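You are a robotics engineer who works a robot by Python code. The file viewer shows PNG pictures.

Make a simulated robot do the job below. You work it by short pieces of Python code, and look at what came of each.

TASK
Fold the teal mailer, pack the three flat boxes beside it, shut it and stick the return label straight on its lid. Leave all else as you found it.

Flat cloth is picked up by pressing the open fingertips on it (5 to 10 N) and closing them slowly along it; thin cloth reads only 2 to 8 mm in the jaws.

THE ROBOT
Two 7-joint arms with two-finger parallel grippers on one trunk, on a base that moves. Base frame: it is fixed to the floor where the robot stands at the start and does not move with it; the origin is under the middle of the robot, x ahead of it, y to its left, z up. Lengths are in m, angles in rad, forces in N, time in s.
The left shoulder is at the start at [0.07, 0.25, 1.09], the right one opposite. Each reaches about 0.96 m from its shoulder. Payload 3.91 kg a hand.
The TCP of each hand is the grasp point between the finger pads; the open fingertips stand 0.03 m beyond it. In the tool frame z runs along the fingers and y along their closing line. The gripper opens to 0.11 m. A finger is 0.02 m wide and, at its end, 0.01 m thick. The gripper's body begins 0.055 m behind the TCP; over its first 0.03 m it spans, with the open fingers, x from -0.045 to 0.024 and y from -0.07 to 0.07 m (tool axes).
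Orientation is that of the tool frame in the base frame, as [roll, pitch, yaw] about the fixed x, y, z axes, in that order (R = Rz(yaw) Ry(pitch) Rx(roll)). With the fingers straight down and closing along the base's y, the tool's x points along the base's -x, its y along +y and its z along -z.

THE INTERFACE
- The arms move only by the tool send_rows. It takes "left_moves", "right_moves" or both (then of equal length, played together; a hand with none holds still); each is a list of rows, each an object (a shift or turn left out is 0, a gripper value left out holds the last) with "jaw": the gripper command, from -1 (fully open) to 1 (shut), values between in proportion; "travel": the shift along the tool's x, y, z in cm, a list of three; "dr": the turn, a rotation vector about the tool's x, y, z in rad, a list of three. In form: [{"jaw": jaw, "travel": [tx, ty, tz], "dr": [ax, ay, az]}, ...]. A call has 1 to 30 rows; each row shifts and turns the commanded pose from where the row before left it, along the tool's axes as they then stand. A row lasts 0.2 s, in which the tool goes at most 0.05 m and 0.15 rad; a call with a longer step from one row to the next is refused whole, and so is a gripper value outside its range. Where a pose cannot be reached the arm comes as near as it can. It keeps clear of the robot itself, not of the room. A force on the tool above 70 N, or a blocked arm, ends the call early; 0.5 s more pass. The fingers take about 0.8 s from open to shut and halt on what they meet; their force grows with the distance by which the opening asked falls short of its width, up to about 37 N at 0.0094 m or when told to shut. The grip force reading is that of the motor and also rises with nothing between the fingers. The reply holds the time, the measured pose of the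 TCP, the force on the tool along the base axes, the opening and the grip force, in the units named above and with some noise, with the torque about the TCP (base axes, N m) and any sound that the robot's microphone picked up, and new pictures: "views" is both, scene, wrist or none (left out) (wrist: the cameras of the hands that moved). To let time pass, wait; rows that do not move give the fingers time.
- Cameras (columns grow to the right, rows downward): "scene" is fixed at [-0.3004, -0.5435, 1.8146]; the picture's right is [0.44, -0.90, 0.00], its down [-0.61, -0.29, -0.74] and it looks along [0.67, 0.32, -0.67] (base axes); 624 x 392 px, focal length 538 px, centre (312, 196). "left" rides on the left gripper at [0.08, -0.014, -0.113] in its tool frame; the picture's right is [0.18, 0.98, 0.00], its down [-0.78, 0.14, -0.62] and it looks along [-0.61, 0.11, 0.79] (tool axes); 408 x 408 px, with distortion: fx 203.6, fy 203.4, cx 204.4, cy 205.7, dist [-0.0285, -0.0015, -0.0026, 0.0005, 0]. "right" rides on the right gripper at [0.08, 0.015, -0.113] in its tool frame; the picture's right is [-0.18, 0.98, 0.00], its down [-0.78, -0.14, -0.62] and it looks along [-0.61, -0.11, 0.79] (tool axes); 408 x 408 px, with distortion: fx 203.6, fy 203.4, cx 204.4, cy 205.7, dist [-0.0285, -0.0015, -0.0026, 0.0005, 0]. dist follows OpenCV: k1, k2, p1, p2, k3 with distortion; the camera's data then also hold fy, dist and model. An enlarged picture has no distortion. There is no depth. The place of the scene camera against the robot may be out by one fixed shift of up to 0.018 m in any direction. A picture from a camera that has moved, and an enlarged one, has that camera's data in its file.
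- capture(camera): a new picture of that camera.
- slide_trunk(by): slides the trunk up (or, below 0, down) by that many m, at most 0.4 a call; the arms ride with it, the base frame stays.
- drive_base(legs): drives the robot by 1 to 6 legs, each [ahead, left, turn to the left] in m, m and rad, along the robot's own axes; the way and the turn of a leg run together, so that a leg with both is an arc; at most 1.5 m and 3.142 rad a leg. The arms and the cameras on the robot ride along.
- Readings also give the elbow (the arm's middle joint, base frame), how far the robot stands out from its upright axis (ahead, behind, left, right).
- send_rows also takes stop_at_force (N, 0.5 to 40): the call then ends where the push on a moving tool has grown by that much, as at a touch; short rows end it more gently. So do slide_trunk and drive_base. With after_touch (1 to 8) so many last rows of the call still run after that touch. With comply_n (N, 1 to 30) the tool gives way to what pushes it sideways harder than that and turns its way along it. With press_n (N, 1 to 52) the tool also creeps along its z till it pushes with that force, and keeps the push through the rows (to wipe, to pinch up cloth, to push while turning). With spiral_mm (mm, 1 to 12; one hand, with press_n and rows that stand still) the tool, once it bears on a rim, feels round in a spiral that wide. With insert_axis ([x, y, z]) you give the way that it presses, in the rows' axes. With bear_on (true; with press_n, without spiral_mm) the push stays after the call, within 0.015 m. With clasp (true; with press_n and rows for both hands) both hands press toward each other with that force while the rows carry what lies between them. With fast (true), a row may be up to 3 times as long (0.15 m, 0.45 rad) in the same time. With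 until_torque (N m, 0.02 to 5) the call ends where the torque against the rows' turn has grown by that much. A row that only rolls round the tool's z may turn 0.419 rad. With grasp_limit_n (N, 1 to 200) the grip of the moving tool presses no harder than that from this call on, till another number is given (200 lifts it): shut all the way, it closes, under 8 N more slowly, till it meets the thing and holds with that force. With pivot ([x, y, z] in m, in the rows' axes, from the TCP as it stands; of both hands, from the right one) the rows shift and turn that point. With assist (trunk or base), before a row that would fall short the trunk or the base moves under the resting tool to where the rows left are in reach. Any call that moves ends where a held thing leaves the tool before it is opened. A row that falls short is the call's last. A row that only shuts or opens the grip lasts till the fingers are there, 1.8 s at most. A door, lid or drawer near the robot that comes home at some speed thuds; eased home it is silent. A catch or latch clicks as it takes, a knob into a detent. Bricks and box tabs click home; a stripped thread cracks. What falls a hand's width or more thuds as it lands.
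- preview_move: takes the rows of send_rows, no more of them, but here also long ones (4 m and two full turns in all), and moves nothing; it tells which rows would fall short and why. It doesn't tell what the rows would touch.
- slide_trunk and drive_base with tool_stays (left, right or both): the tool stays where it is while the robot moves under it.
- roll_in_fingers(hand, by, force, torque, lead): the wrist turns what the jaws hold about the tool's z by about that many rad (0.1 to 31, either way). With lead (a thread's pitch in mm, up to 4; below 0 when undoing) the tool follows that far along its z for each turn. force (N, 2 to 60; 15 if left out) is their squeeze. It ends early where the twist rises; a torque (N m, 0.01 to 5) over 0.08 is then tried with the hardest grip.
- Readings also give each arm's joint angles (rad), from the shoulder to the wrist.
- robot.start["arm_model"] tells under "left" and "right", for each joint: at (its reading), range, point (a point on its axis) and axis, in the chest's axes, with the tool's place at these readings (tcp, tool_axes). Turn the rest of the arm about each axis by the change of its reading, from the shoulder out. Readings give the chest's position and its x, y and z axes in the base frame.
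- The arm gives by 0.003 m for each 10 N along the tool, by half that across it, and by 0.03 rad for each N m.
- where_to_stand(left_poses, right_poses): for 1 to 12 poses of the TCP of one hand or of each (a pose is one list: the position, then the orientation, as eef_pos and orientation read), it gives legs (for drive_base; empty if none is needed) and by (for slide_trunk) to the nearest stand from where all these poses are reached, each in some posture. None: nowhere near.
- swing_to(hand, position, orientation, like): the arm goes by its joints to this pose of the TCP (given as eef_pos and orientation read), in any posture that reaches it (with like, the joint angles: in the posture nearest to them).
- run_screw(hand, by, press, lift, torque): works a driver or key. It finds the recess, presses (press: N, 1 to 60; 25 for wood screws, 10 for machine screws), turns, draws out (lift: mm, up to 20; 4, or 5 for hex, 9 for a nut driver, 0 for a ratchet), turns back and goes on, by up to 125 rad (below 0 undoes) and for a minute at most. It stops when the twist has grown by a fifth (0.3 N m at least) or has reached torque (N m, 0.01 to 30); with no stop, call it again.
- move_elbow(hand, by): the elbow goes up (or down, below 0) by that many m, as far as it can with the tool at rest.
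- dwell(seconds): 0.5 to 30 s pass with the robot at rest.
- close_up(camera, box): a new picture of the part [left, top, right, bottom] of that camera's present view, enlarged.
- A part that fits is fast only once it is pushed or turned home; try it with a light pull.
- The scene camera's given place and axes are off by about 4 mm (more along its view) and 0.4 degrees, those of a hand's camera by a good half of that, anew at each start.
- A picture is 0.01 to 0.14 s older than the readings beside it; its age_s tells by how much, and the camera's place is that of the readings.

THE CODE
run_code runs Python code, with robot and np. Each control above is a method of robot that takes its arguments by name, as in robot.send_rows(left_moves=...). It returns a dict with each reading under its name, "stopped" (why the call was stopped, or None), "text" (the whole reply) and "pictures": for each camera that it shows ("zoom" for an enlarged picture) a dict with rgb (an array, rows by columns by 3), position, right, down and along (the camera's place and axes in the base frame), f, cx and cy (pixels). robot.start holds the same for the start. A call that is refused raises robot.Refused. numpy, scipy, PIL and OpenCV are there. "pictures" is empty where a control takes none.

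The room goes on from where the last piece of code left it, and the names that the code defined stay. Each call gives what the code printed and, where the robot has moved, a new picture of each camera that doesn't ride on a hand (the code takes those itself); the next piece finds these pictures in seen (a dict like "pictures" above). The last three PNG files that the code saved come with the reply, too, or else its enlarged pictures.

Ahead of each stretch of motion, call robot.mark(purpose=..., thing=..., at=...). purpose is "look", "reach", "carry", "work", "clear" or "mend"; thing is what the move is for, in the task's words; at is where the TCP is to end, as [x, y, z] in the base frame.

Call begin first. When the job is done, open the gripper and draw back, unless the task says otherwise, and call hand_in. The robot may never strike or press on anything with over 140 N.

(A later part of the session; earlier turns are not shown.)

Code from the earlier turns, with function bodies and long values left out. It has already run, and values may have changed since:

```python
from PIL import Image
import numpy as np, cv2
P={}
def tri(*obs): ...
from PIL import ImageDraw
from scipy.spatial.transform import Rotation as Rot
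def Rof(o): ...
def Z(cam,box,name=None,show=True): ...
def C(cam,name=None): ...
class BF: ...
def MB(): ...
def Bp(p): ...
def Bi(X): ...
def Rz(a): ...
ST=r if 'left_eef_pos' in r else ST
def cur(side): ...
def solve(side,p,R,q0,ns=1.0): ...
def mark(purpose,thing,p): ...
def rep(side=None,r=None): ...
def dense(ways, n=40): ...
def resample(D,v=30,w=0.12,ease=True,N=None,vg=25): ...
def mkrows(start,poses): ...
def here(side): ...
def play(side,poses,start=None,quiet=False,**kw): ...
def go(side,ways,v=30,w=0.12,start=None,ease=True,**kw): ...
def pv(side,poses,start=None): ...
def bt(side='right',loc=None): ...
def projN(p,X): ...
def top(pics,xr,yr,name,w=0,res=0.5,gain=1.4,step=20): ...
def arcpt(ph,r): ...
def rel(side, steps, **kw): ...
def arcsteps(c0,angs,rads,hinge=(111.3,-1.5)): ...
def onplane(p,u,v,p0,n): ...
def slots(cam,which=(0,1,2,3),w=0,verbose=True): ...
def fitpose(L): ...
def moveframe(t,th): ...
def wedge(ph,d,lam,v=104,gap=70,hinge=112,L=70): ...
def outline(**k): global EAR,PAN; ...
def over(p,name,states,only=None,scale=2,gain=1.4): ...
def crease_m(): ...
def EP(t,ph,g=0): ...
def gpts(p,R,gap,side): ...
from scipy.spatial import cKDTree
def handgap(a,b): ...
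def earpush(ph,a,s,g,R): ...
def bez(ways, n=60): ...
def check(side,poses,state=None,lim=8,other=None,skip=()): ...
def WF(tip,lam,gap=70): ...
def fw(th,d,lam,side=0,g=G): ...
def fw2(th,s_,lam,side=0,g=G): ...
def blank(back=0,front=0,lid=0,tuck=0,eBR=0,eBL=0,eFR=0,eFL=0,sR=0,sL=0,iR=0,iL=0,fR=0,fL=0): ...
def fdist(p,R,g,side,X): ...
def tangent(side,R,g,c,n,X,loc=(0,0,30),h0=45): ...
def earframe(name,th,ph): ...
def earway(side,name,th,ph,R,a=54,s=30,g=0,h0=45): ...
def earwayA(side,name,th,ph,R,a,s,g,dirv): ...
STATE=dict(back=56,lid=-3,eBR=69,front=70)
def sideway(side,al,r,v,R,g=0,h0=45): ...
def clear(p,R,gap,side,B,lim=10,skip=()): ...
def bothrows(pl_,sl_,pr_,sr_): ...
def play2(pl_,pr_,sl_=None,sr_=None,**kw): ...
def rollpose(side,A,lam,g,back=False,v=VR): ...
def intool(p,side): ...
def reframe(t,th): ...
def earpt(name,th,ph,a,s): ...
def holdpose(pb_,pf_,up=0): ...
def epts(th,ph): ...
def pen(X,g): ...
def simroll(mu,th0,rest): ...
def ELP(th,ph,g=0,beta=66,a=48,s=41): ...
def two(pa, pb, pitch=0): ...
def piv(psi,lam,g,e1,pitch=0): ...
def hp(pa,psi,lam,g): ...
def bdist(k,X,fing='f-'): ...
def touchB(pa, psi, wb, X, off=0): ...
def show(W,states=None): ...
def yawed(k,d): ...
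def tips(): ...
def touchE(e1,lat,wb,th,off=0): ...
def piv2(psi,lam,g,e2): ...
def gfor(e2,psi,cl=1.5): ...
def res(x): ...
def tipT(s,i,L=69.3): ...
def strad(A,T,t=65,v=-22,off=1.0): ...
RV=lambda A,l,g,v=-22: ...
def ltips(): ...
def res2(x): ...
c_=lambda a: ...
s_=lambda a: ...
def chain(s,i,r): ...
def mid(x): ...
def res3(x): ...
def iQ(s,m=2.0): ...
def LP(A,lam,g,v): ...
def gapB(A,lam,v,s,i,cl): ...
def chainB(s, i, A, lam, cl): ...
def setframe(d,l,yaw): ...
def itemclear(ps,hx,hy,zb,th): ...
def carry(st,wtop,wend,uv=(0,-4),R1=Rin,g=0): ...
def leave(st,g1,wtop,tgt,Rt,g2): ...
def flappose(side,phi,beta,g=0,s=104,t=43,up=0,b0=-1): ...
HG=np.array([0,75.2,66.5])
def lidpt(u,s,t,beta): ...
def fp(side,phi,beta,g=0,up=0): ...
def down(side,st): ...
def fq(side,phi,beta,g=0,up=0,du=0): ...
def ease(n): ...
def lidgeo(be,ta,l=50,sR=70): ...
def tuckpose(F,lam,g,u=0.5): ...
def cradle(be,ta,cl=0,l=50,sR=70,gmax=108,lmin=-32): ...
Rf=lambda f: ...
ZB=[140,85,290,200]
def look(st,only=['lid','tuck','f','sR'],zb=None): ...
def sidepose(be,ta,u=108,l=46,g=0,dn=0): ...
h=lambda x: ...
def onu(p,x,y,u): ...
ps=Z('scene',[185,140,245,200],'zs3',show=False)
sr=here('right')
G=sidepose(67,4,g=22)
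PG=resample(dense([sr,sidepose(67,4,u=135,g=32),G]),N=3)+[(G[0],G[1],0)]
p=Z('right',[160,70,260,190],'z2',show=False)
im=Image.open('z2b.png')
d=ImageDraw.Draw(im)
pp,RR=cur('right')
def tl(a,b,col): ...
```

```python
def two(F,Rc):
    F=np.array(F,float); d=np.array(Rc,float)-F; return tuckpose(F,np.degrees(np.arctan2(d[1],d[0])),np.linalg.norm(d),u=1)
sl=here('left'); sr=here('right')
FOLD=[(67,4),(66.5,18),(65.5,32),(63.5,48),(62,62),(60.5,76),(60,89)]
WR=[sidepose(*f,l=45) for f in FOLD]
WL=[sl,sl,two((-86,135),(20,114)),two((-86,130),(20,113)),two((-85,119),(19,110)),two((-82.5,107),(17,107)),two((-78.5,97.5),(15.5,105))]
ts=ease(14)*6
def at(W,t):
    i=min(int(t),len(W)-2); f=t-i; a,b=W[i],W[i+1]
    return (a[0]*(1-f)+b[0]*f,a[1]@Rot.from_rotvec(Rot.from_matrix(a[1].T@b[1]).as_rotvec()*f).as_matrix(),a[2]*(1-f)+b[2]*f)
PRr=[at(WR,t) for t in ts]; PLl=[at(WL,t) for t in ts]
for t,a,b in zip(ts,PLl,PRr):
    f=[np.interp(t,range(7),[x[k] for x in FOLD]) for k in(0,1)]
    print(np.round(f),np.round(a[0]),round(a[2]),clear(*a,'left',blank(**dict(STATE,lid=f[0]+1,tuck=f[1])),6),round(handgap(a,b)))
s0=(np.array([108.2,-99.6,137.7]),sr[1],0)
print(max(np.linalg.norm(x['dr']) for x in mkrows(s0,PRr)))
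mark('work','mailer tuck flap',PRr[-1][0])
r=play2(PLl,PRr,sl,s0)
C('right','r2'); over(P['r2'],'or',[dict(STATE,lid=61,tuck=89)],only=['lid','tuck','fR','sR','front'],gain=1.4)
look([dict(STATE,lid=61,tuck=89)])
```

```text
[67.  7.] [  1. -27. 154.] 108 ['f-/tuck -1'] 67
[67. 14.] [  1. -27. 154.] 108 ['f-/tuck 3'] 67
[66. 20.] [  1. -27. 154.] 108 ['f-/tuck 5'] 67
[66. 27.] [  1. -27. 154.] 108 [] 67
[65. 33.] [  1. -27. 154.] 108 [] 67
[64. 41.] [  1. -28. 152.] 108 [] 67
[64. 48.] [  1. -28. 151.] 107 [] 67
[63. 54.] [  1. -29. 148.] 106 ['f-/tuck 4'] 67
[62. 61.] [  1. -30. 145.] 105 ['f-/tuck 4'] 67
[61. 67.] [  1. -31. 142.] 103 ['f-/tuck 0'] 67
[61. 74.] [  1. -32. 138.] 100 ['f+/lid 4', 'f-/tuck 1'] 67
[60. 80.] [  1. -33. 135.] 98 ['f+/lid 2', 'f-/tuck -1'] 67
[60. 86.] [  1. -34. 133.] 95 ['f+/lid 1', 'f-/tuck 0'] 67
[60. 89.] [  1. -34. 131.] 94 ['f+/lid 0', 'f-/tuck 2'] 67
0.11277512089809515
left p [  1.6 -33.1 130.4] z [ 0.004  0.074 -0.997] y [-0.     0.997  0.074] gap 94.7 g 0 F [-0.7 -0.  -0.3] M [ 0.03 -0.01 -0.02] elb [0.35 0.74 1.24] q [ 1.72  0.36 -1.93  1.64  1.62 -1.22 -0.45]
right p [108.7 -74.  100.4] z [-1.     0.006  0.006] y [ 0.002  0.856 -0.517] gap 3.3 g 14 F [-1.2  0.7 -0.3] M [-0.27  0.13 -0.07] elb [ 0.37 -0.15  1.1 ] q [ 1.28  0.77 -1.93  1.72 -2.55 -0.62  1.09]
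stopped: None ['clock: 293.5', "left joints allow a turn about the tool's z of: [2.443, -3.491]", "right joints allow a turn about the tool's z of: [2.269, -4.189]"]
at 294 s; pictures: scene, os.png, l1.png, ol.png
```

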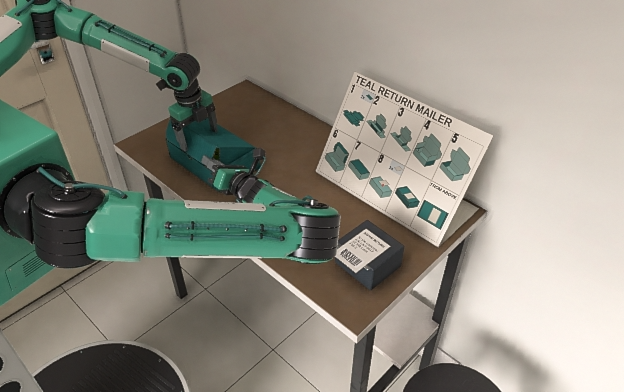

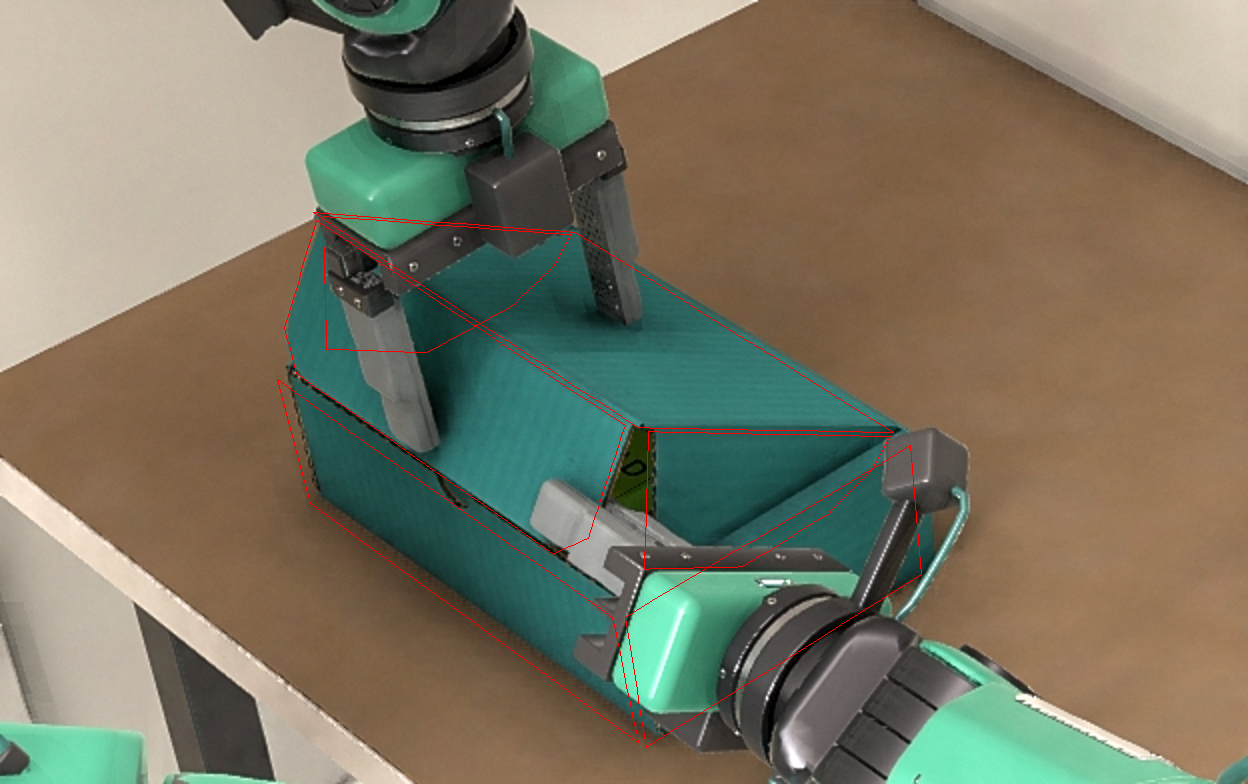

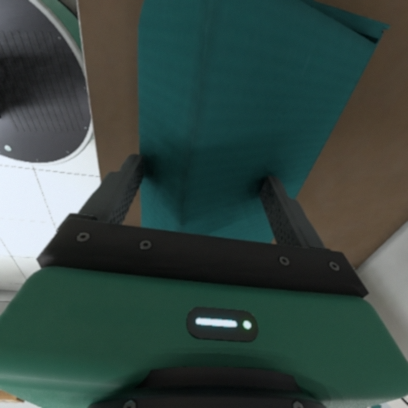

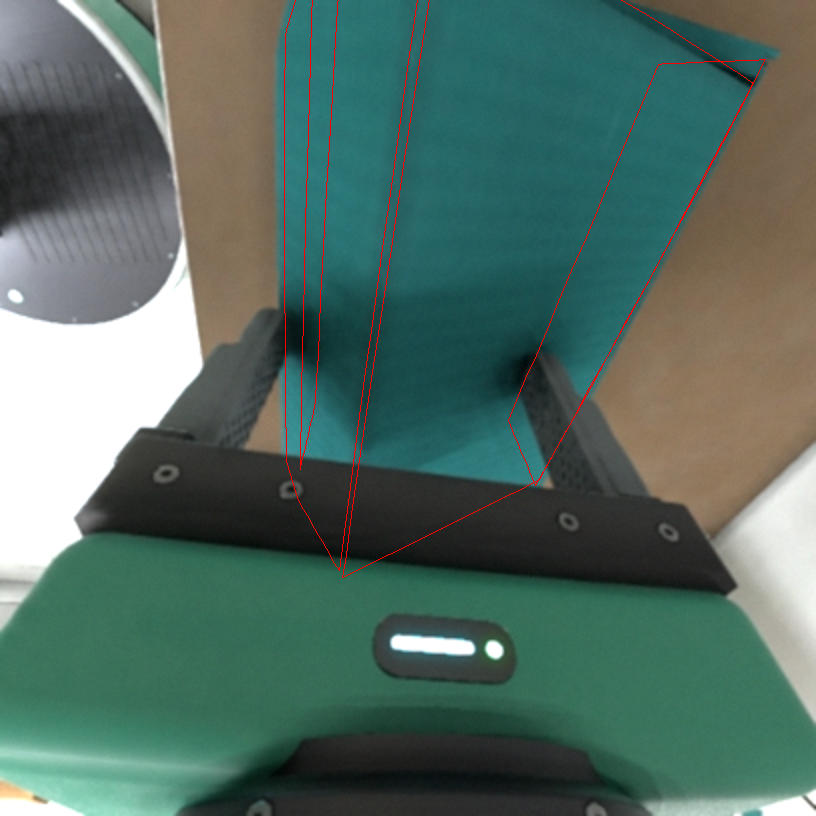

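View or.png

```text
The path or.png is not an absolute path, it should start with `/`. Maybe you meant /or.png?
```

```python
C('right','r2'); over(P['r2'],'or',[dict(STATE,lid=61,tuck=86)],only=['lid','tuck','fR','sR','front'],gain=1.6)
p=Z('right',[130,50,330,250],'z2',show=False)
Image.fromarray(np.clip(p['rgb']*2.0,0,255).astype(np.uint8)).resize((816,816),Image.BICUBIC).save('z2b.png')
```

```text
at 294 s; pictures: r2.png, or.png, z2b.png
```

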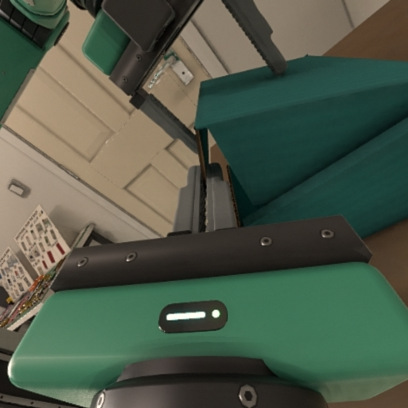

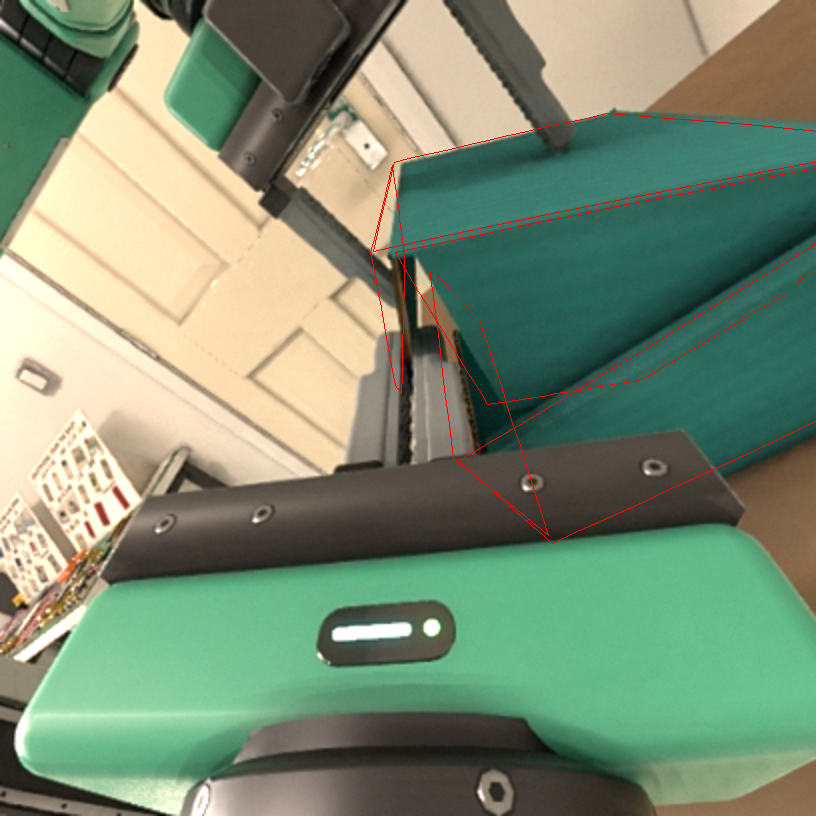

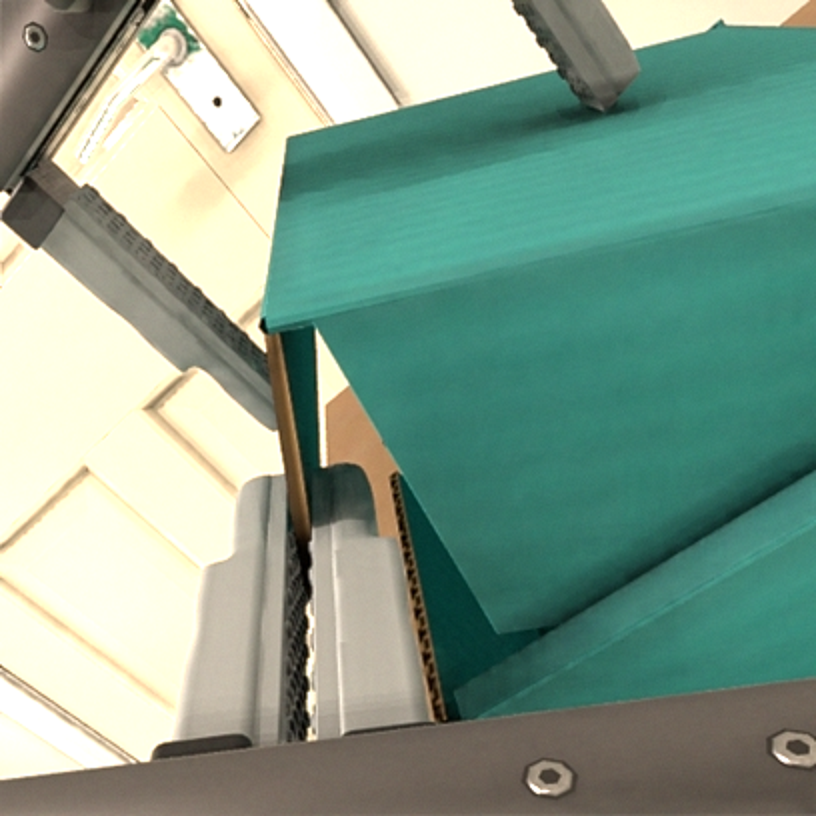

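```python
def fixR(p,dy=-2.3):
    q=dict(p); q['position']=np.array(p['position'])+Rof(ST['right_orientation'])[:,1]*dy/1000; return q
p=fixR(P['z2'])
print('cam',Bi(p['position']))
print('crease R',onu(p,264,325,103),'crease L',onu(p,288,138,-105),'backL',onu(p,720,22,-113))
print('wall top: at right',onu(p,440,715,112),'left?',onu(p,395,478,-112),onu(p,395,478,-18),onu(p,395,478,18),'side inner front',onu(p,456,690,107))
print('flap corner',onu(p,499,632,105.5),'lid edge',onu(p,816,205,105),'side top',onu(p,816,468,107))
print('rear fingertip',onu(p,605,112,11), 'tuck edge',onu(p,303,530,100))
pl,Rl=cur('left'); print('left tips',np.round(pl+Rl@[0,-47.3,30],1),np.round(pl+Rl@[0,47.3,30],1))
```

```text
cam [223.833  -20.5584 161.3455]
crease R [103.  -48.7 137.8] crease L [-105.   -47.4  137.9] backL [-113.    81.1   66.8]
wall top: at right [112.  -70.8  65.4] left? [-112.  -100.6    7. ] [-18.  -78.2  50.2] [ 18.  -69.6  66.7] side inner front [107.  -66.9  64.4]
flap corner [105.5 -53.4  69.6] lid edge [105.   16.5 101.3] side top [107.    2.1  65.1]
rear fingertip [ 11.   17.8 103.3] tuck edge [100.  -68.2 107.2]
left tips [  1.7 -78.1  97. ] [  1.7  16.3 104. ]
at 294 s; pictures: none, as the robot has not moved
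```

```python
reframe((0,4.7),0)
def lidgeo(be,ta,l=50,sR=70):
    H=HG[1:]; es=np.array([-s_(be),c_(be)]); et=np.array([-c_(be),-s_(be)]); Cc=H+145.5*es
    el_=np.array([-s_(be+ta),c_(be+ta)]); n=np.array([c_(be+ta),s_(be+ta)])
    return Cc+l*el_+1.5*n,H+sR*es-1.5*et,Cc,Cc+63.5*el_,-et
def crad(be,ta,l=49,sR=73,dn=0.5):
    F,Rc,Cc,T,nl=lidgeo(be,ta,l,sR); n=np.array([c_(be+ta),s_(be+ta)]); return two(F-dn*n,Rc-dn*nl)
sl=here('left'); sr=here('right'); print(sl[0],sr[0])
L0=crad(60.8,87); print(L0)
STATE.update(lid=62,tuck=87)
R0=(sr[0],sr[1],11)
Rv=sidepose(60,35)[1]   # camera back, hand level
D=[R0]+bez([(sr[0]+[15,0,0],sr[1],11),(sr[0]+[55,0,0],sr[1],12),(sr[0]+[80,-10,3],sr[1],16),(np.array([190,-140,100.]),Rv,30)])
PRo=resample(D,v=25,w=0.14)
check('right',PRo,lim=6,other=L0)
for p_,R_,g_ in PRo: print(np.round(p_),np.round(R_[:,0],2),round(g_))
```

```text
[  1.5725 -37.8139 130.4219] [108.6644 -78.7007 100.4219]
(array([  1.    , -35.5233, 129.6947]), array([[-1.    , -0.    ,  0.    ],
       [-0.    ,  0.9975,  0.0707],
       [-0.    ,  0.0707, -0.9975]]), np.float64(90.95965739897545))
right rows 10 hands 79 {'f+/tuck': (2.0, 0)}
[121. -79. 100.] [0.01 0.52 0.86] 11
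[144. -80. 101.] [0.01 0.52 0.85] 12
[167. -87. 101.] [0.01 0.58 0.81] 15
[178. -97. 102.] [0.01 0.68 0.73] 18
[ 183. -105.  102.] [0.01 0.77 0.63] 20
[ 186. -114.  101.] [0.   0.85 0.52] 23
[ 188. -121.  101.] [0.   0.91 0.41] 25
[ 189. -129.  101.] [0.   0.96 0.28] 27
[ 190. -136.  100.] [0.   0.99 0.15] 29
[ 190. -140.  100.] [0.   1.   0.09] 30
at 294 s; pictures: none, as the robot has not moved
```

```python
mark('work','mailer tuck flap',L0[0])
h0=(sr[0],sr[1],0)
r=play2([L0,L0,L0],[h0,h0,R0],sl,sr)
mark('clear','mailer tuck flap',PRo[-1][0])
r=play('right',PRo,R0); rep('left')
def side(st,box=[130,0,330,200]):
    C('right','r2'); P['r2']=fixR(P['r2']); over(P['r2'],'or',st,only=['lid','tuck','fR','sR','front'],gain=1.6)
    P['z2']=fixR(Z('right',box,'z2',show=False))
    Image.fromarray(np.clip(P['z2']['rgb']*2.0,0,255).astype(np.uint8)).resize((816,816),Image.BICUBIC).save('z2b.png')
    p=Z('scene',ZB,'zs',show=False); over(p,'os',st,scale=2,gain=1.6,only=['lid','tuck','f','sR'])
side([STATE])
```

```text
left p [  1.3 -38.2 131.2] z [-0.004  0.078 -0.997] y [0.002 0.997 0.078] gap 91.1 g 2 F [-0.5 -1.8  2.6] M [-0.04 -0.02 -0.03] elb [0.35 0.74 1.24] q [ 1.72  0.36 -1.93  1.63  1.62 -1.23 -0.45]
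right p [107.9 -77.4 100.8] z [-1.     0.005 -0.   ] y [ 0.005  0.86  -0.511] gap 11.4 g 0 F [-0.3 -0.3 -1. ] M [0.03 0.03 0.01] elb [ 0.37 -0.15  1.09] q [ 1.28  0.78 -1.93  1.73 -2.56 -0.61  1.09]
stopped: None ['clock: 294.6', "left joints allow a turn about the tool's z of: [2.443, -3.491]", "right joints allow a turn about the tool's z of: [2.269, -4.189]"]
right p [ 187.3 -138.4  100.7] z [-1.    -0.    -0.008] y [ 0.008  0.097 -0.995] gap 30.1 g 0 F [ 0.  -0.1  0.2] M [ 0.03 -0.    0.  ] elb [ 0.33 -0.2   1.15] q [ 1.46  0.94 -2.24  1.91 -2.44 -0.73  1.83]
stopped: None ['clock: 297.6', "right joints allow a turn about the tool's z of: [1.222, -5.061]"]
left p [  1.3 -38.1 131.1] z [-0.004  0.08  -0.997] y [0.    0.997 0.08 ] gap 91.1 g 2 F [-0.8 -2.9  2.5] M [-0.06 -0.01  0.  ] elb [0.35 0.74 1.24] q [ 1.72  0.36 -1.93  1.63  1.62 -1.23 -0.45]
stopped: None ['clock: 297.6', "right joints allow a turn about the tool's z of: [1.222, -5.061]"]
at 298 s; pictures: scene, or.png, z2b.png, os.png
```

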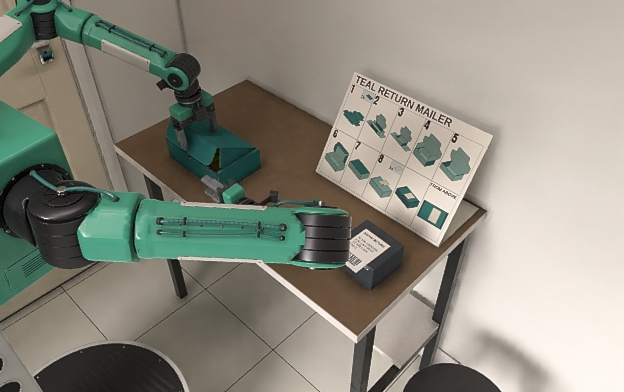

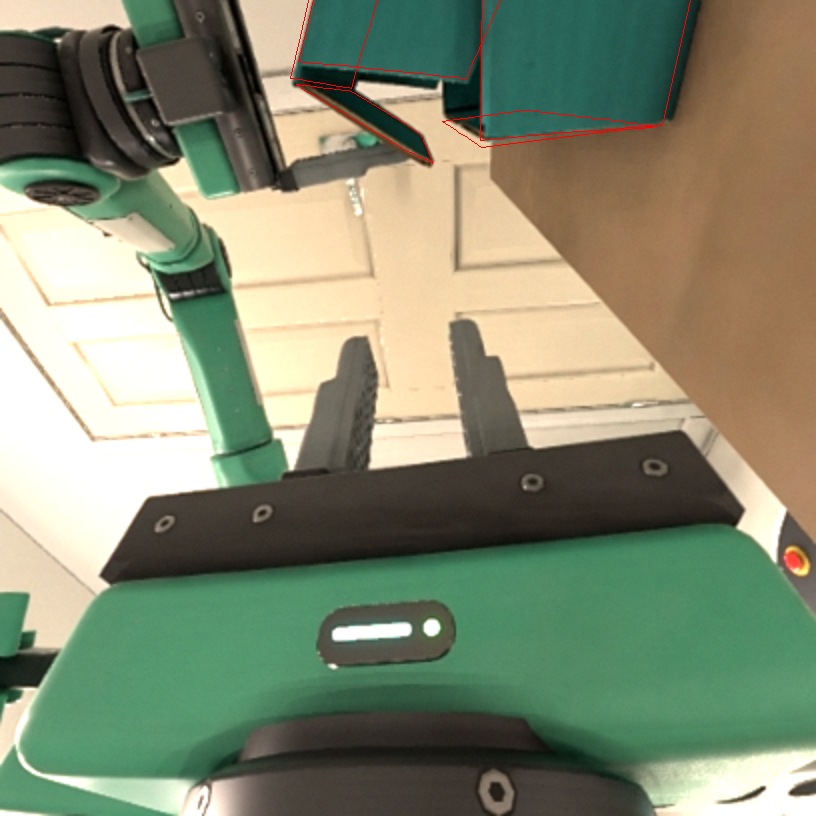

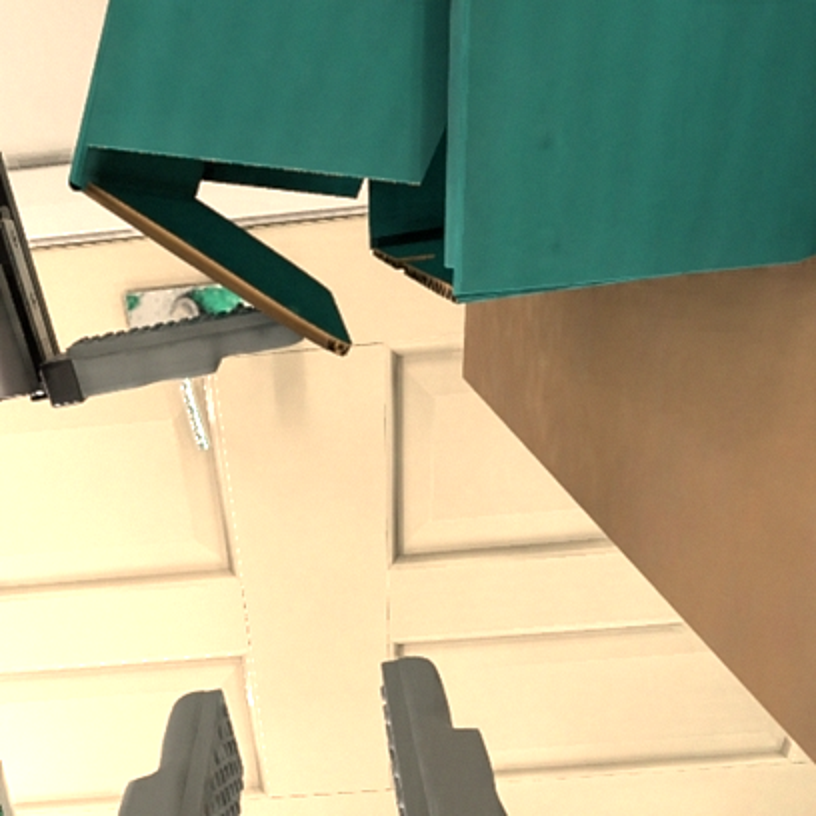

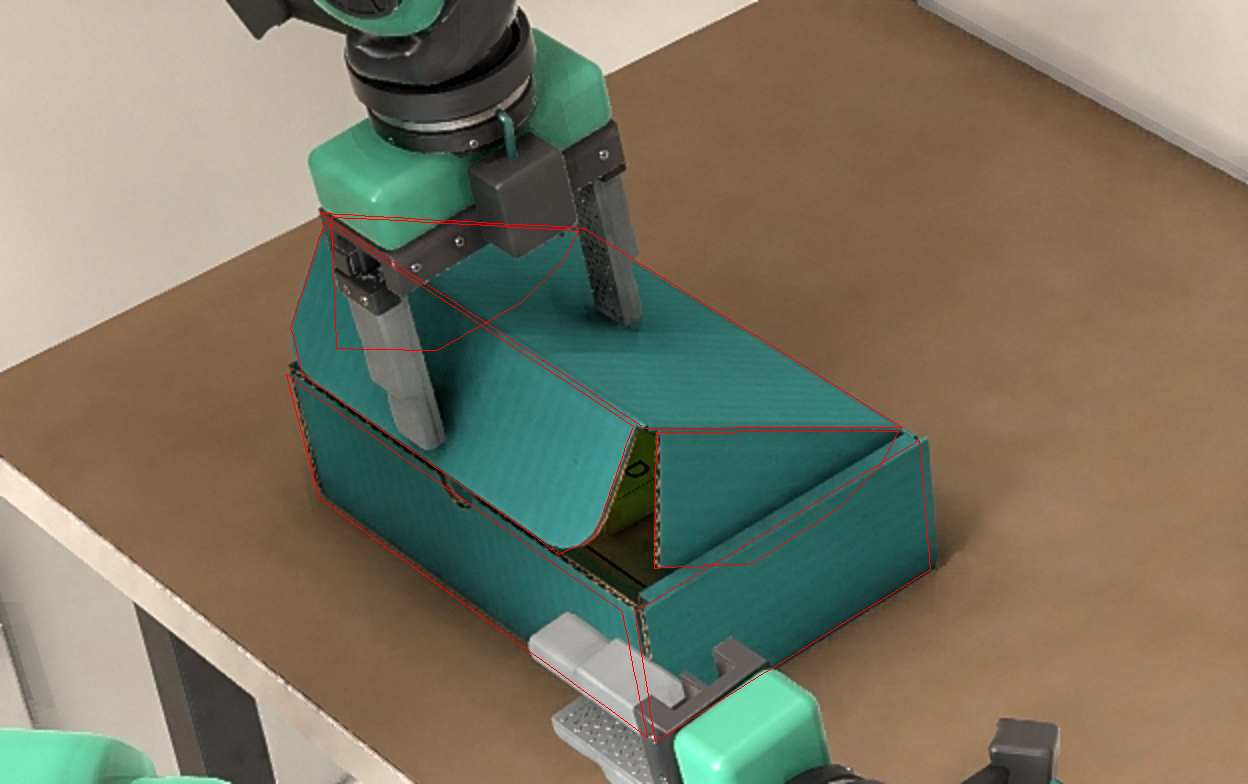

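```python
p=P['z2']
print('crease',onu(p,77,186,103),'tip',onu(p,345,348,86),'wall',onu(p,457,297,112),'notchR',onu(p,404,268,18),'wallL',onu(p,373,251,-112))
W=[L0,crad(61,95),crad(61.5,102),crad(62,108)]
PL=resample(dense(W),v=4,w=0.04,vg=4)
for a in PL: print(np.round(a[0],1),np.round(a[1][:,2],2),round(a[2],1))
mark('work','mailer tuck flap',PL[-1][0])
r=play('left',PL,L0)
side([dict(STATE,lid=63,tuck=106)])
```

```text
crease [103.  -52.3 137.7] tip [ 86.  -85.2  86.9] wall [112.  -75.3  65.6] notchR [ 18.  -74.7  66.1] wallL [-112.   -74.7   65.2]
[  1.  -35.  128.9] [ 0.    0.09 -1.  ] 89.0
[  1.  -34.  127.4] [ 0.    0.12 -0.99] 85.2
[  1.  -33.1 125.8] [-0.    0.15 -0.99] 81.3
[  1.  -32.2 124.3] [-0.    0.18 -0.98] 77.4
[  1.  -31.7 123.6] [-0.    0.2  -0.98] 75.5
left p [ -0.5 -32.3 123.9] z [ 0.002  0.202 -0.979] y [-0.     0.979  0.202] gap 82.0 g 2 F [-1.  -1.6  2.2] M [-0.04  0.06  0.02] elb [0.34 0.75 1.24] q [ 1.73  0.38 -1.96  1.7   1.47 -1.15 -0.35]
stopped: None ['clock: 299.1', "left joints allow a turn about the tool's z of: [2.618, -3.316]"]
at 300 s; pictures: scene, or.png, z2b.png, os.png
```

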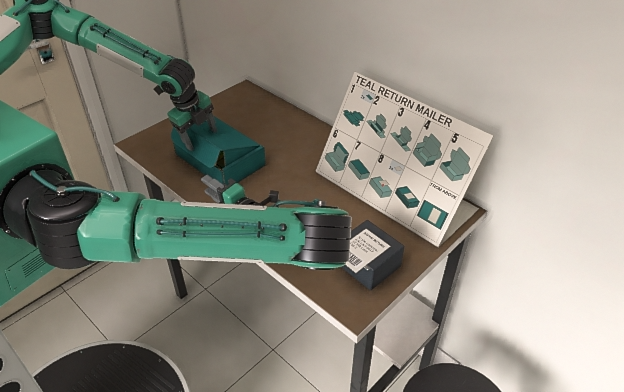

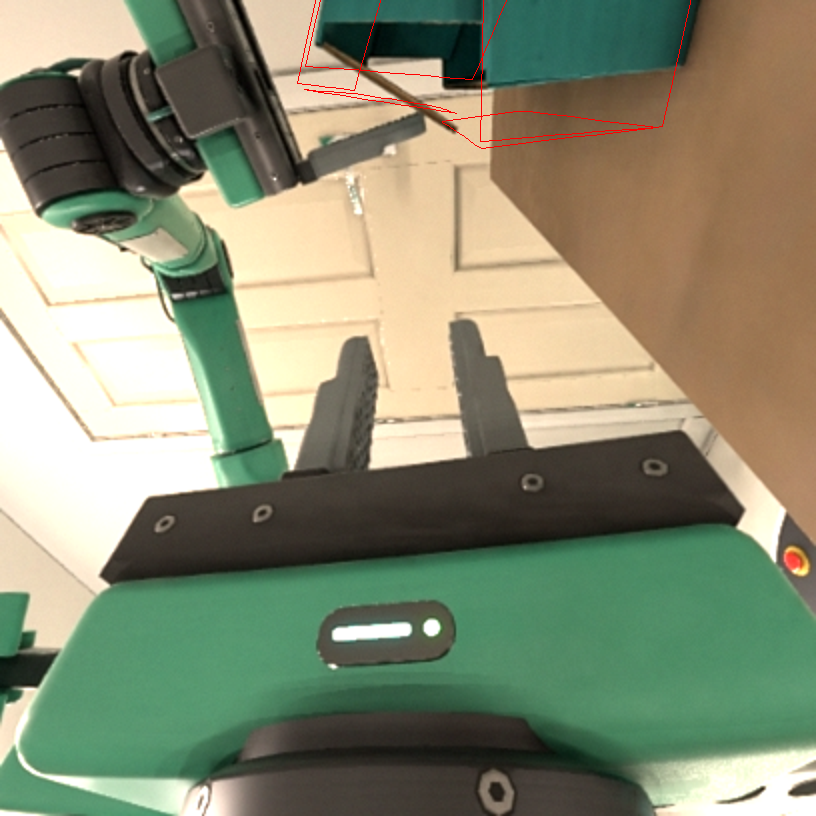

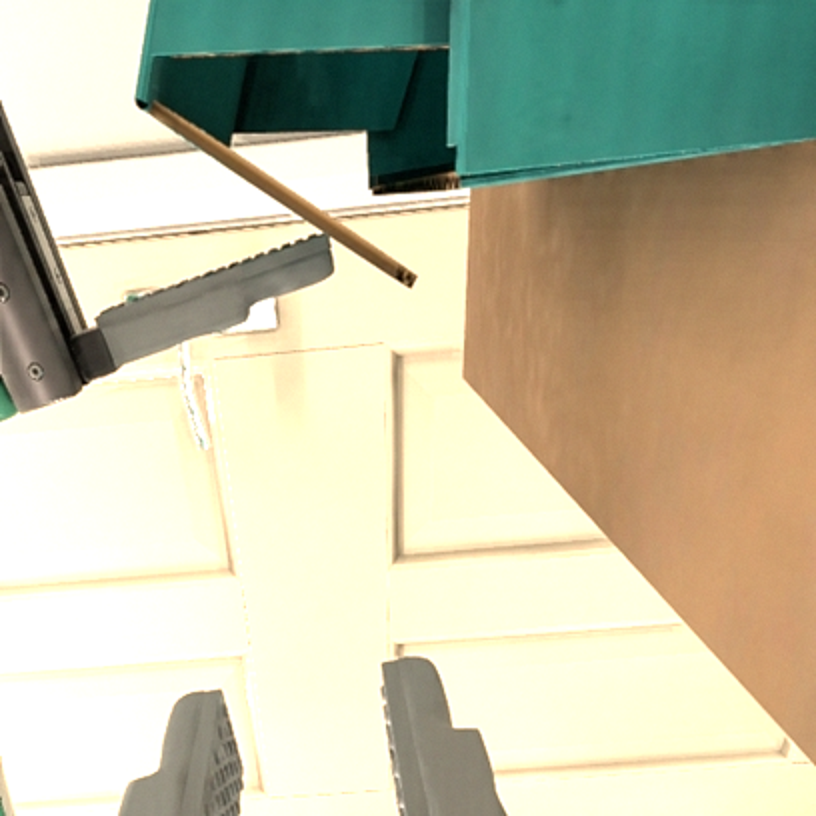

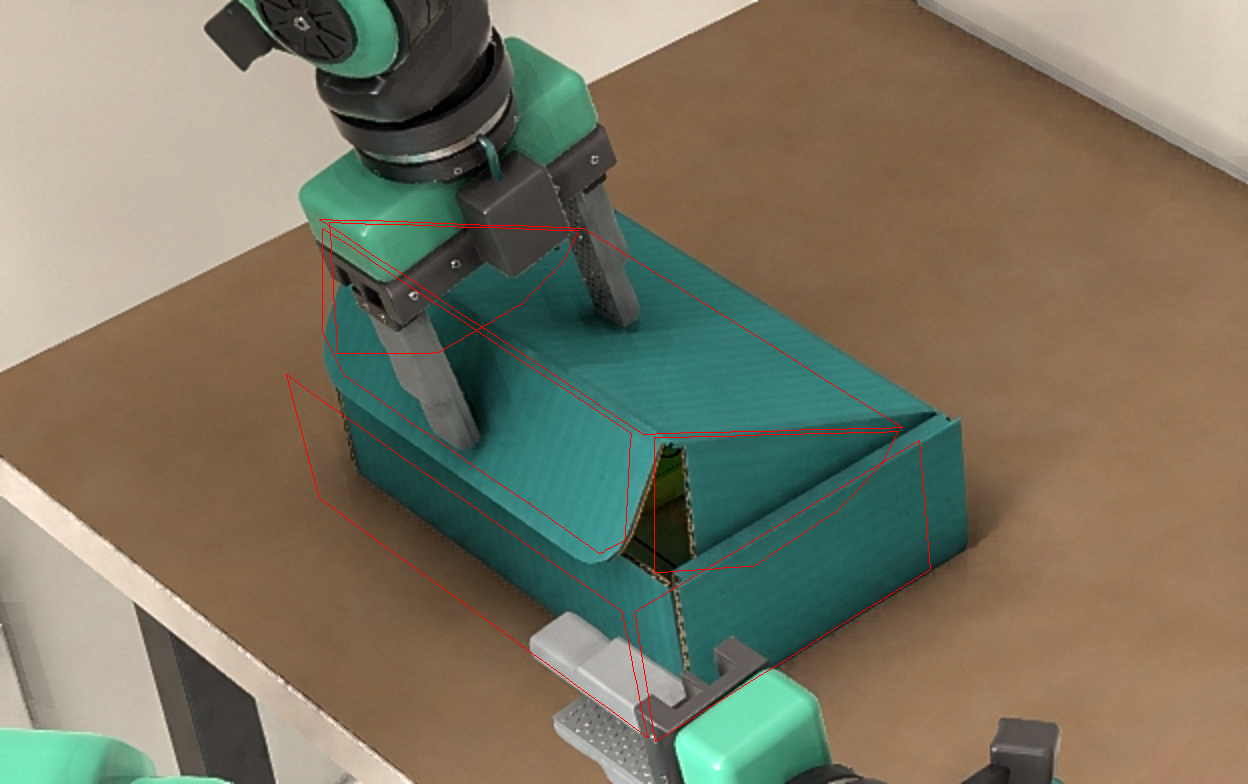

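```python
p=P['z2']
print('crease',onu(p,143,103,103),'tip',onu(p,412,282,86),'wall',onu(p,461,184,112),'wallL',onu(p,372,189,-112), 'tuck root',onu(p,152,107,100))
ST=robot.capture(camera='scene') if False else ST
S=C('scene')
for nm,a,b in(('board BL',(317,171),(215,109)),('board TL',(354,71),(102,124))):
    X,e=tri((S,*a),(P['r1'],*b)); print(nm,np.round(Bi(X)),e)
r=robot.capture(camera='left'); print([k for k in r.keys()]); print(r.get('left_finger_gap'),r.get('left_eef_pos'))
```

```text
crease [103.  -41.4 122.8] tip [ 86.  -73.5  71.6] wall [112.  -57.6  65.6] wallL [-112.   -54.2   65.2] tuck root [100.  -41.8 121.6]
board BL [246. 182.  -3.] [0.0022, 0.0022]
board TL [246. 328. 261.] [0.0038, 0.0038]
['stopped', 'text', 'taken', 'pictures']
None None
at 300 s; pictures: none, as the robot has not moved
```

```python
bd=[Bp(np.array([246+a,182+146*b,-3+264*b])) for a in np.linspace(0,400,41) for b in np.linspace(0,1,31)]
reframe((0,19.1),-0.7)
BOARD=np.array(bd); STATE.update(lid=68.3,tuck=80.5)
def boardgap(p,R,g,side='right'): return cKDTree(np.array([Bi(x) for x in BOARD])).query(gpts(p,R,g,side))[0].min()
sr=here('right'); print(sr[0],cur('left')[0])
def RB(lean): 
    z=np.array([-s_(lean),0,-c_(lean)]); x=np.array([0,1.,0]); return np.c_[x,np.cross(z,x),z]
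BS=(np.array([-4,88.3,62.]),RB(20),60)
D=bez([sr,(np.array([200,-40,135.]),RB(55),40),(np.array([170,110,160.]),RB(25),50),(np.array([30,122,150.]),RB(20),60),(np.array([-4,116,75.]),RB(20),60),(np.array([-4,97,63.]),RB(20),60)],n=80)
PB=resample(D,v=36,w=0.14)+[(np.array([-4,91.5,62.]),RB(20),60),BS]
q=np.array(ST['right_joint angles'])
for p_,R_,g_ in PB:
    q,e,el_=solve('right',p_,R_,q); print(np.round(p_),np.round(R_[:,2],2),np.round(q,2),round(e,4),np.round(el_,2),round(boardgap(p_,R_,g_)),clear(p_,R_,g_,'right',blank(**STATE),15),round(handgap(here('left'),(p_,R_,g_))))
pv('right',PB)
```

```text
[ 189.1818 -154.7097  100.7219] [  0.1214 -51.3865 123.9219]
[ 190. -141.  105.] [-1.   -0.01 -0.08] [ 1.48  0.95 -2.21  1.89 -2.51 -0.66  1.96] 0.0 [ 0.33 -0.2   1.15] 219 [] 125
[ 191. -113.  112.] [-0.98 -0.   -0.21] [ 1.63  0.9  -2.31  1.87 -2.55 -0.58  2.1 ] 0.0 [ 0.35 -0.19  1.19] 204 [] 121
[189. -83. 120.] [-0.94  0.   -0.35] [ 1.78  0.82 -2.42  1.83 -2.59 -0.53  2.26] 0.0 [ 0.36 -0.17  1.23] 189 [] 117
[184. -52. 126.] [-0.88  0.   -0.47] [ 1.89  0.7  -2.52  1.77 -2.63 -0.51  2.42] 0.0 [ 0.38 -0.13  1.27] 172 [] 112
[175. -20. 132.] [-0.81  0.01 -0.59] [ 1.97  0.58 -2.57  1.68 -2.71 -0.51  2.61] 0.0155 [ 0.4  -0.09  1.31] 153 [] 106
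[160.  13. 137.] [-0.72  0.   -0.7 ] [ 2.01  0.45 -2.57  1.58 -2.83 -0.53  2.83] 0.0469 [ 0.41 -0.04  1.33] 133 [] 98
[141.  43. 139.] [-0.63  0.   -0.78] [ 2.03  0.31 -2.57  1.46 -2.86 -0.59  3.  ] 0.0788 [0.41 0.01 1.34] 114 [] 88
[116.  69. 138.] [-0.54  0.   -0.84] [ 2.04  0.16 -2.57  1.34 -2.86 -0.65  3.  ] 0.1319 [0.42 0.07 1.35] 104 [] 72
[ 87.  90. 132.] [-0.46  0.   -0.89] [ 2.02  0.04 -2.57  1.22 -2.86 -0.7   3.  ] 0.1772 [0.42 0.12 1.35] 110 [] 61
[ 56. 104. 120.] [-0.4   0.   -0.92] [ 1.99 -0.06 -2.57  1.11 -2.86 -0.74  3.  ] 0.2106 [0.41 0.16 1.33] 126 [] 68
[ 26. 110. 102.] [-0.36  0.   -0.93] [ 1.94 -0.14 -2.57  1.02 -2.86 -0.76  3.  ] 0.2318 [0.41 0.19 1.31] 149 [] 71
[  2. 106.  77.] [-0.34  0.   -0.94] [ 1.89 -0.19 -2.57  0.96 -2.86 -0.74  3.  ] 0.2416 [0.41 0.22 1.29] 171 [] 62
[-4. 97. 63.] [-0.34  0.   -0.94] [ 1.88 -0.21 -2.57  0.98 -2.86 -0.71  3.  ] 0.2438 [0.41 0.22 1.29] 177 ['f+/back 9', 'f-/back 9', 'f-/lid 10', 'F+/back 8', 'F+/lid 9', 'F-/back 9', 'F-/lid 10'] 52
[-4. 92. 62.] [-0.34  0.   -0.94] [ 1.89 -0.21 -2.57  1.02 -2.86 -0.69  3.  ] 0.2463 [0.41 0.22 1.3 ] 178 ['f+/back 4', 'f-/back 3', 'f-/lid 4', 'F+/back 2', 'F+/lid 3', 'F-/back 4', 'F-/lid 4'] 46
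[-4. 88. 62.] [-0.34  0.   -0.94] [ 1.9  -0.21 -2.57  1.03 -2.85 -0.69  3.  ] 0.2477 [0.41 0.22 1.3 ] 179 ['f+/back 0', 'f-/back 0', 'f-/lid 1', 'F+/back -1', 'F+/lid 0', 'F-/back 3', 'F-/lid 2'] 43
right hand would fall short: row 6, 7, 8, 9, 10 (row 6: joint 3, 5 at its end (1 is at the shoulder); short by 0.016 m and 0.07 rad; another posture of the arm reaches the last pose; with assist the robot looks for a place from which the rows are in reach)
at 300 s; pictures: scene
```

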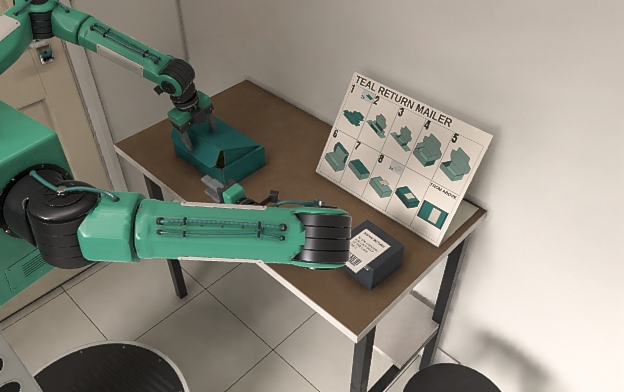

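```python
def RB2(lean,roll,yaw=0):
    z=np.array([-s_(lean),0,-c_(lean)]); x=np.array([0,1.,0]); return Rz(yaw)@np.c_[x,np.cross(z,x),z]@Rz(roll)
def bspath(lean,roll,yaw,g,u0=0,wtip=40):
    R=RB2(lean,roll,yaw); pts=gpts(np.zeros(3),R,g,'right')
    tipc=min([R@np.array([0,sg*(g/2+5),30]) for sg in(1,-1)],key=lambda a:a[1])
    p=np.array([0,0,wtip-tipc[2]]); low=pts[(pts[:,2]+p[2])<66]; low=low[low[:,0]-tipc[0]<125]
    k=low[:,1].min(); touch=low[low[:,1]<k+1.0]; p[1]=76.7+1.5-k; p[0]=u0-touch[:,0].mean()
    Rm=lambda f:sr[1]@Rot.from_rotvec(f*Rot.from_matrix(sr[1].T@R).as_rotvec()).as_matrix()
    D=bez([sr,(np.array([205,-40,135.]),Rm(.5),g),(np.array([175,p[1]+20,150.]),Rm(.95),g),(p+[40,32,70],R,g),(p+[0,28,10],R,g),(p+[0,9,1],R,g)],n=80)
    return resample(D,v=36,w=0.14)+[(p+[0,3,0],R,g),(p,R,g)]
B_=blank(**dict(STATE,lid=63,tuck=100))
for lean,roll,yaw,g in[(50,-90,0,70),(40,-90,0,50),(30,-90,0,30),(45,-45,0,30),(55,-45,0,50),(35,-60,-20,30),(60,-90,0,80),(50,-90,-20,40)]:
    PB=bspath(lean,roll,yaw,g); t=robot.preview_move(right_moves=mkrows(sr,PB))['text']
    q=np.array(ST['right_joint angles'])
    for p_,R_,g_ in PB: q,e,el_=solve('right',p_,R_,q)
    print((lean,roll,yaw,g),len(PB),np.round(PB[-1][0]),np.round(q,2),round(e,3),'board',round(min(boardgap(*a) for a in PB)),'hands',round(min(handgap(here('left'),a) for a in PB)),[c for c in clear(*PB[-1],'right',B_,12) if c[0] not in 'fF'],t[:110])
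```

```text
(50, -90, 0, 70) 18 [-12. 128.  59.] [ 1.56 -0.01 -2.53  0.68 -2.78 -0.81  1.43] 0.0 board 68 hands 70 ['rail/back 7', 'rail/lid 3', 'hous/back 1', 'hous/lid -1'] every row is in reach
(40, -90, 0, 50) 18 [ -8. 118.  63.] [ 1.65 -0.04 -2.57  0.76 -2.86 -0.77  1.59] 0.038 board 87 hands 61 ['rail/lid 10', 'hous/lid 8'] right hand would fall short: row 13 (row 13: joint 3, 5 at its end (1 is at the shoulder); short by 0.033 m an
(30, -90, 0, 30) 18 [-10. 108.  66.] [ 1.73 -0.11 -2.57  0.8  -2.86 -0.79  1.75] 0.122 board 105 hands 51 [] right hand would fall short: row 9, 10, 11, 12 (row 9: joint 3, 5 at its end (1 is at the shoulder); short by 
(45, -45, 0, 30) 15 [ 10. 107.  51.] [ 1.64  0.04 -2.57  0.86 -2.82 -0.71  2.23] 0.004 board 95 hands 53 ['hous/back 6', 'hous/lid 5'] every row is in reach
(55, -45, 0, 50) 17 [-68. 123.  40.] [ 1.42 -0.12 -2.49  0.43 -2.75 -0.86  2.21] 0.0 board 78 hands 50 ['rail/back 9', 'rail/lid 9', 'hous/back -2', 'hous/lid -2'] every row is in reach
(35, -60, -20, 30) 15 [ 15. 106.  59.] [ 1.8  -0.03 -2.57  1.08 -2.86 -0.41  2.45] 0.089 board 118 hands 34 ['hous/lid 10'] right hand would fall short: row 8, 9, 11 (row 8: joint 3, 5 at its end (1 is at the shoulder); short by 0.011
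(60, -90, 0, 80) 19 [-79. 135.  55.] [ 1.29 -0.21 -2.46  0.1  -2.75 -1.03  1.46] 0.0 board 57 hands 73 ['rail/back 0', 'rail/lid 1', 'hous/back 0', 'hous/lid 1'] right hand would fall short: row 16 (row 16: joint 5 at its end (1 is at the shoulder); short by 0.022 m and 0
(50, -90, -20, 40) 17 [ -5. 117.  59.] [ 1.68  0.08 -2.51  1.06 -2.6  -0.32  1.44] 0.0 board 101 hands 47 ['rail/back 7', 'rail/lid -2', 'hous/back 0', 'hous/lid -2', 'cyl/lid 10'] every row is in reach
at 300 s; pictures: scene
```

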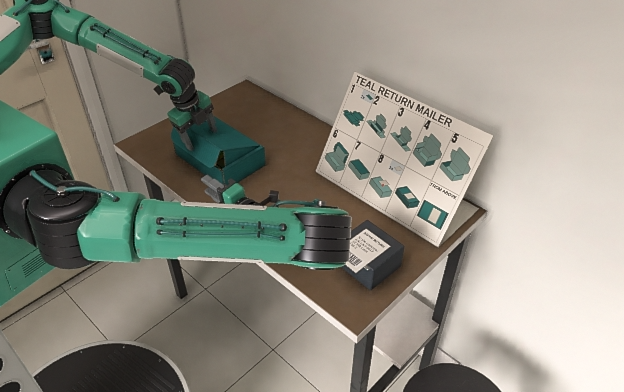

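```python
def bspath2(lean,yaw,g,u0=3,wt=48):
    R=RB2(lean,-90,yaw); sg=-1 if R[1,1]>0 else 1
    c=R@np.array([0,sg*(g/2+15),-12])       # middle of the touching patch on the front finger's back
    p=np.array([u0,78.2,wt+8])-c
    Rm=lambda f:sr[1]@Rot.from_rotvec(f*Rot.from_matrix(sr[1].T@R).as_rotvec()).as_matrix()
    D=bez([sr,(np.array([215,-50,135.]),Rm(.5),50),(np.array([185,p[1]+5,140.]),Rm(.95),g),(p+[60,22,60],R,g),(p+[6,20,10],R,g),(p+[0,9,1],R,g)],n=80)
    return resample(D,v=38,w=0.14)+[(p+[0,3,0],R,g),(p,R,g)]
for lean,yaw,g in[(44,0,90),(47,0,92),(50,0,94),(53,0,96),(47,-4,100)]:
    PB=bspath2(lean,yaw,g); t=robot.preview_move(right_moves=mkrows(sr,PB))['text']
    q=np.array(ST['right_joint angles'])
    for p_,R_,g_ in PB: q,e,el_=solve('right',p_,R_,q)
    print((lean,yaw,g),len(PB),np.round(PB[-1][0]),np.round(q,2),round(e,3),'board',round(min(boardgap(*a) for a in PB)),'hands',round(min(handgap(here('left'),a) for a in PB)),[c for c in clear(*PB[-1],'right',B_,12)],t[:110])
    check('right',PB[:-3],lim=14)
```

```text
(44, 0, 90) 18 [ -5. 138.  47.] [ 1.53 -0.05 -2.57  0.57 -2.86 -0.86  1.54] 0.012 board 65 hands 79 ['f-/back 5', 'F-/back 0', 'F-/lid 1', 'rail/back 4', 'rail/lid 4', 'hous/back 3', 'hous/lid 4'] right hand would fall short: row 15 (row 15: joint 3, 5 at its end (1 is at the shoulder); short by 0.013 m an
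right rows 15 hands 93 {'f-/lid': (9.0, 12), 'f-/back': (8.0, 12), 'F-/back': (13.0, 13)}
(47, 0, 92) 18 [ -6. 139.  48.] [ 1.52 -0.04 -2.57  0.56 -2.83 -0.86  1.49] 0.0 board 60 hands 79 ['f-/back 5', 'F-/back 0', 'F-/lid 1', 'rail/back 4', 'rail/lid 5', 'hous/back 4', 'hous/lid 5'] every row is in reach
right rows 15 hands 92 {'f-/lid': (9.0, 12), 'f-/back': (8.0, 12), 'F-/back': (14.0, 13)}
(50, 0, 94) 18 [ -6. 140.  48.] [ 1.5  -0.03 -2.54  0.55 -2.79 -0.87  1.44] 0.0 board 54 hands 80 ['f-/back 5', 'F-/back 0', 'F-/lid 1', 'rail/back 5', 'rail/lid 6', 'hous/back 5', 'hous/lid 6'] every row is in reach
right rows 15 hands 92 {'f-/lid': (10.0, 12), 'f-/back': (9.0, 12), 'F-/back': (14.0, 13)}
(53, 0, 96) 17 [ -7. 141.  49.] [ 1.48 -0.01 -2.5   0.54 -2.77 -0.88  1.4 ] 0.0 board 48 hands 80 ['f-/back 5', 'F-/back 0', 'F-/lid 1', 'rail/back 6', 'rail/lid 7', 'hous/back 6', 'hous/lid 7', 'hous/fR 11'] every row is in reach
right rows 14 hands 91 {'f-/back': (10.0, 11), 'f-/lid': (9.0, 11), 'F-/back': (14.0, 12)}
(47, -4, 100) 17 [ -1. 144.  48.] [ 1.54 -0.02 -2.57  0.63 -2.81 -0.78  1.51] 0.0 board 63 hands 78 ['f-/back 6', 'F-/back -2', 'F-/lid -1', 'rail/back 5', 'rail/lid 5', 'hous/back 3', 'hous/lid 3'] every row is in reach
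right rows 14 hands 93 {'f-/back': (9.0, 11), 'f-/lid': (9.0, 11), 'F-/back': (13.0, 13)}
at 300 s; pictures: scene
```

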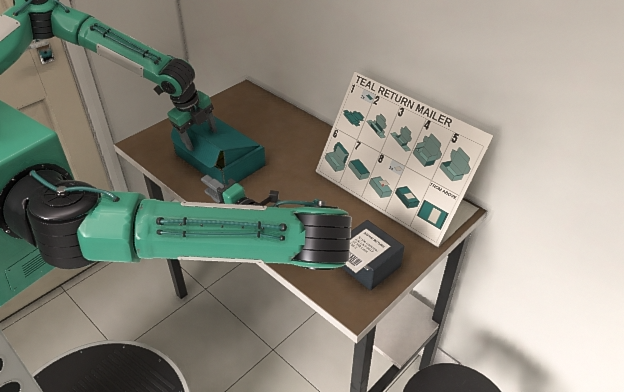

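```python
PB=bspath2(50,0,94)
mark('mend','mailer back wall',PB[-1][0])
r=play('right',PB,sr); rep('left')
ZB=[150,85,300,200]
def side(st):
    C('right','r2'); P['r2']=fixR(P['r2']); over(P['r2'],'or',st,only=['lid','tuck','fR','sR','front','back'],gain=1.6)
    C('left','l2'); over(P['l2'],'ol',st,only=['lid','tuck','front'],gain=1.8)
    p=Z('scene',ZB,'zs',show=False); over(p,'os',st,scale=2,gain=1.6,only=['lid','tuck','f','sR'])
side([STATE])
```

```text
right p [ -6.4 141.2  46.8] z [-0.768 -0.003 -0.641] y [-0.004  1.    -0.   ] gap 93.7 g 0 F [ 0.8  3.1 -1.8] M [0.1  0.03 0.  ] elb [0.44 0.14 1.14] q [ 1.51  0.   -2.47  0.59 -2.87 -0.84  1.45]
stopped: None ['clock: 303.4', "right joints allow a turn about the tool's z of: [1.571, -4.363]"]
left p [ -0.3 -51.3 125. ] z [-0.001  0.197 -0.98 ] y [-0.009  0.98   0.197] gap 75.7 g 1 F [-0.4 -3.4  2.8] M [-0.16  0.   -0.02] elb [0.34 0.75 1.24] q [ 1.73  0.38 -1.95  1.7   1.48 -1.16 -0.35]
stopped: None ['clock: 303.4', "right joints allow a turn about the tool's z of: [1.571, -4.363]"]
at 303 s; pictures: scene, l2.png, ol.png, os.png
```

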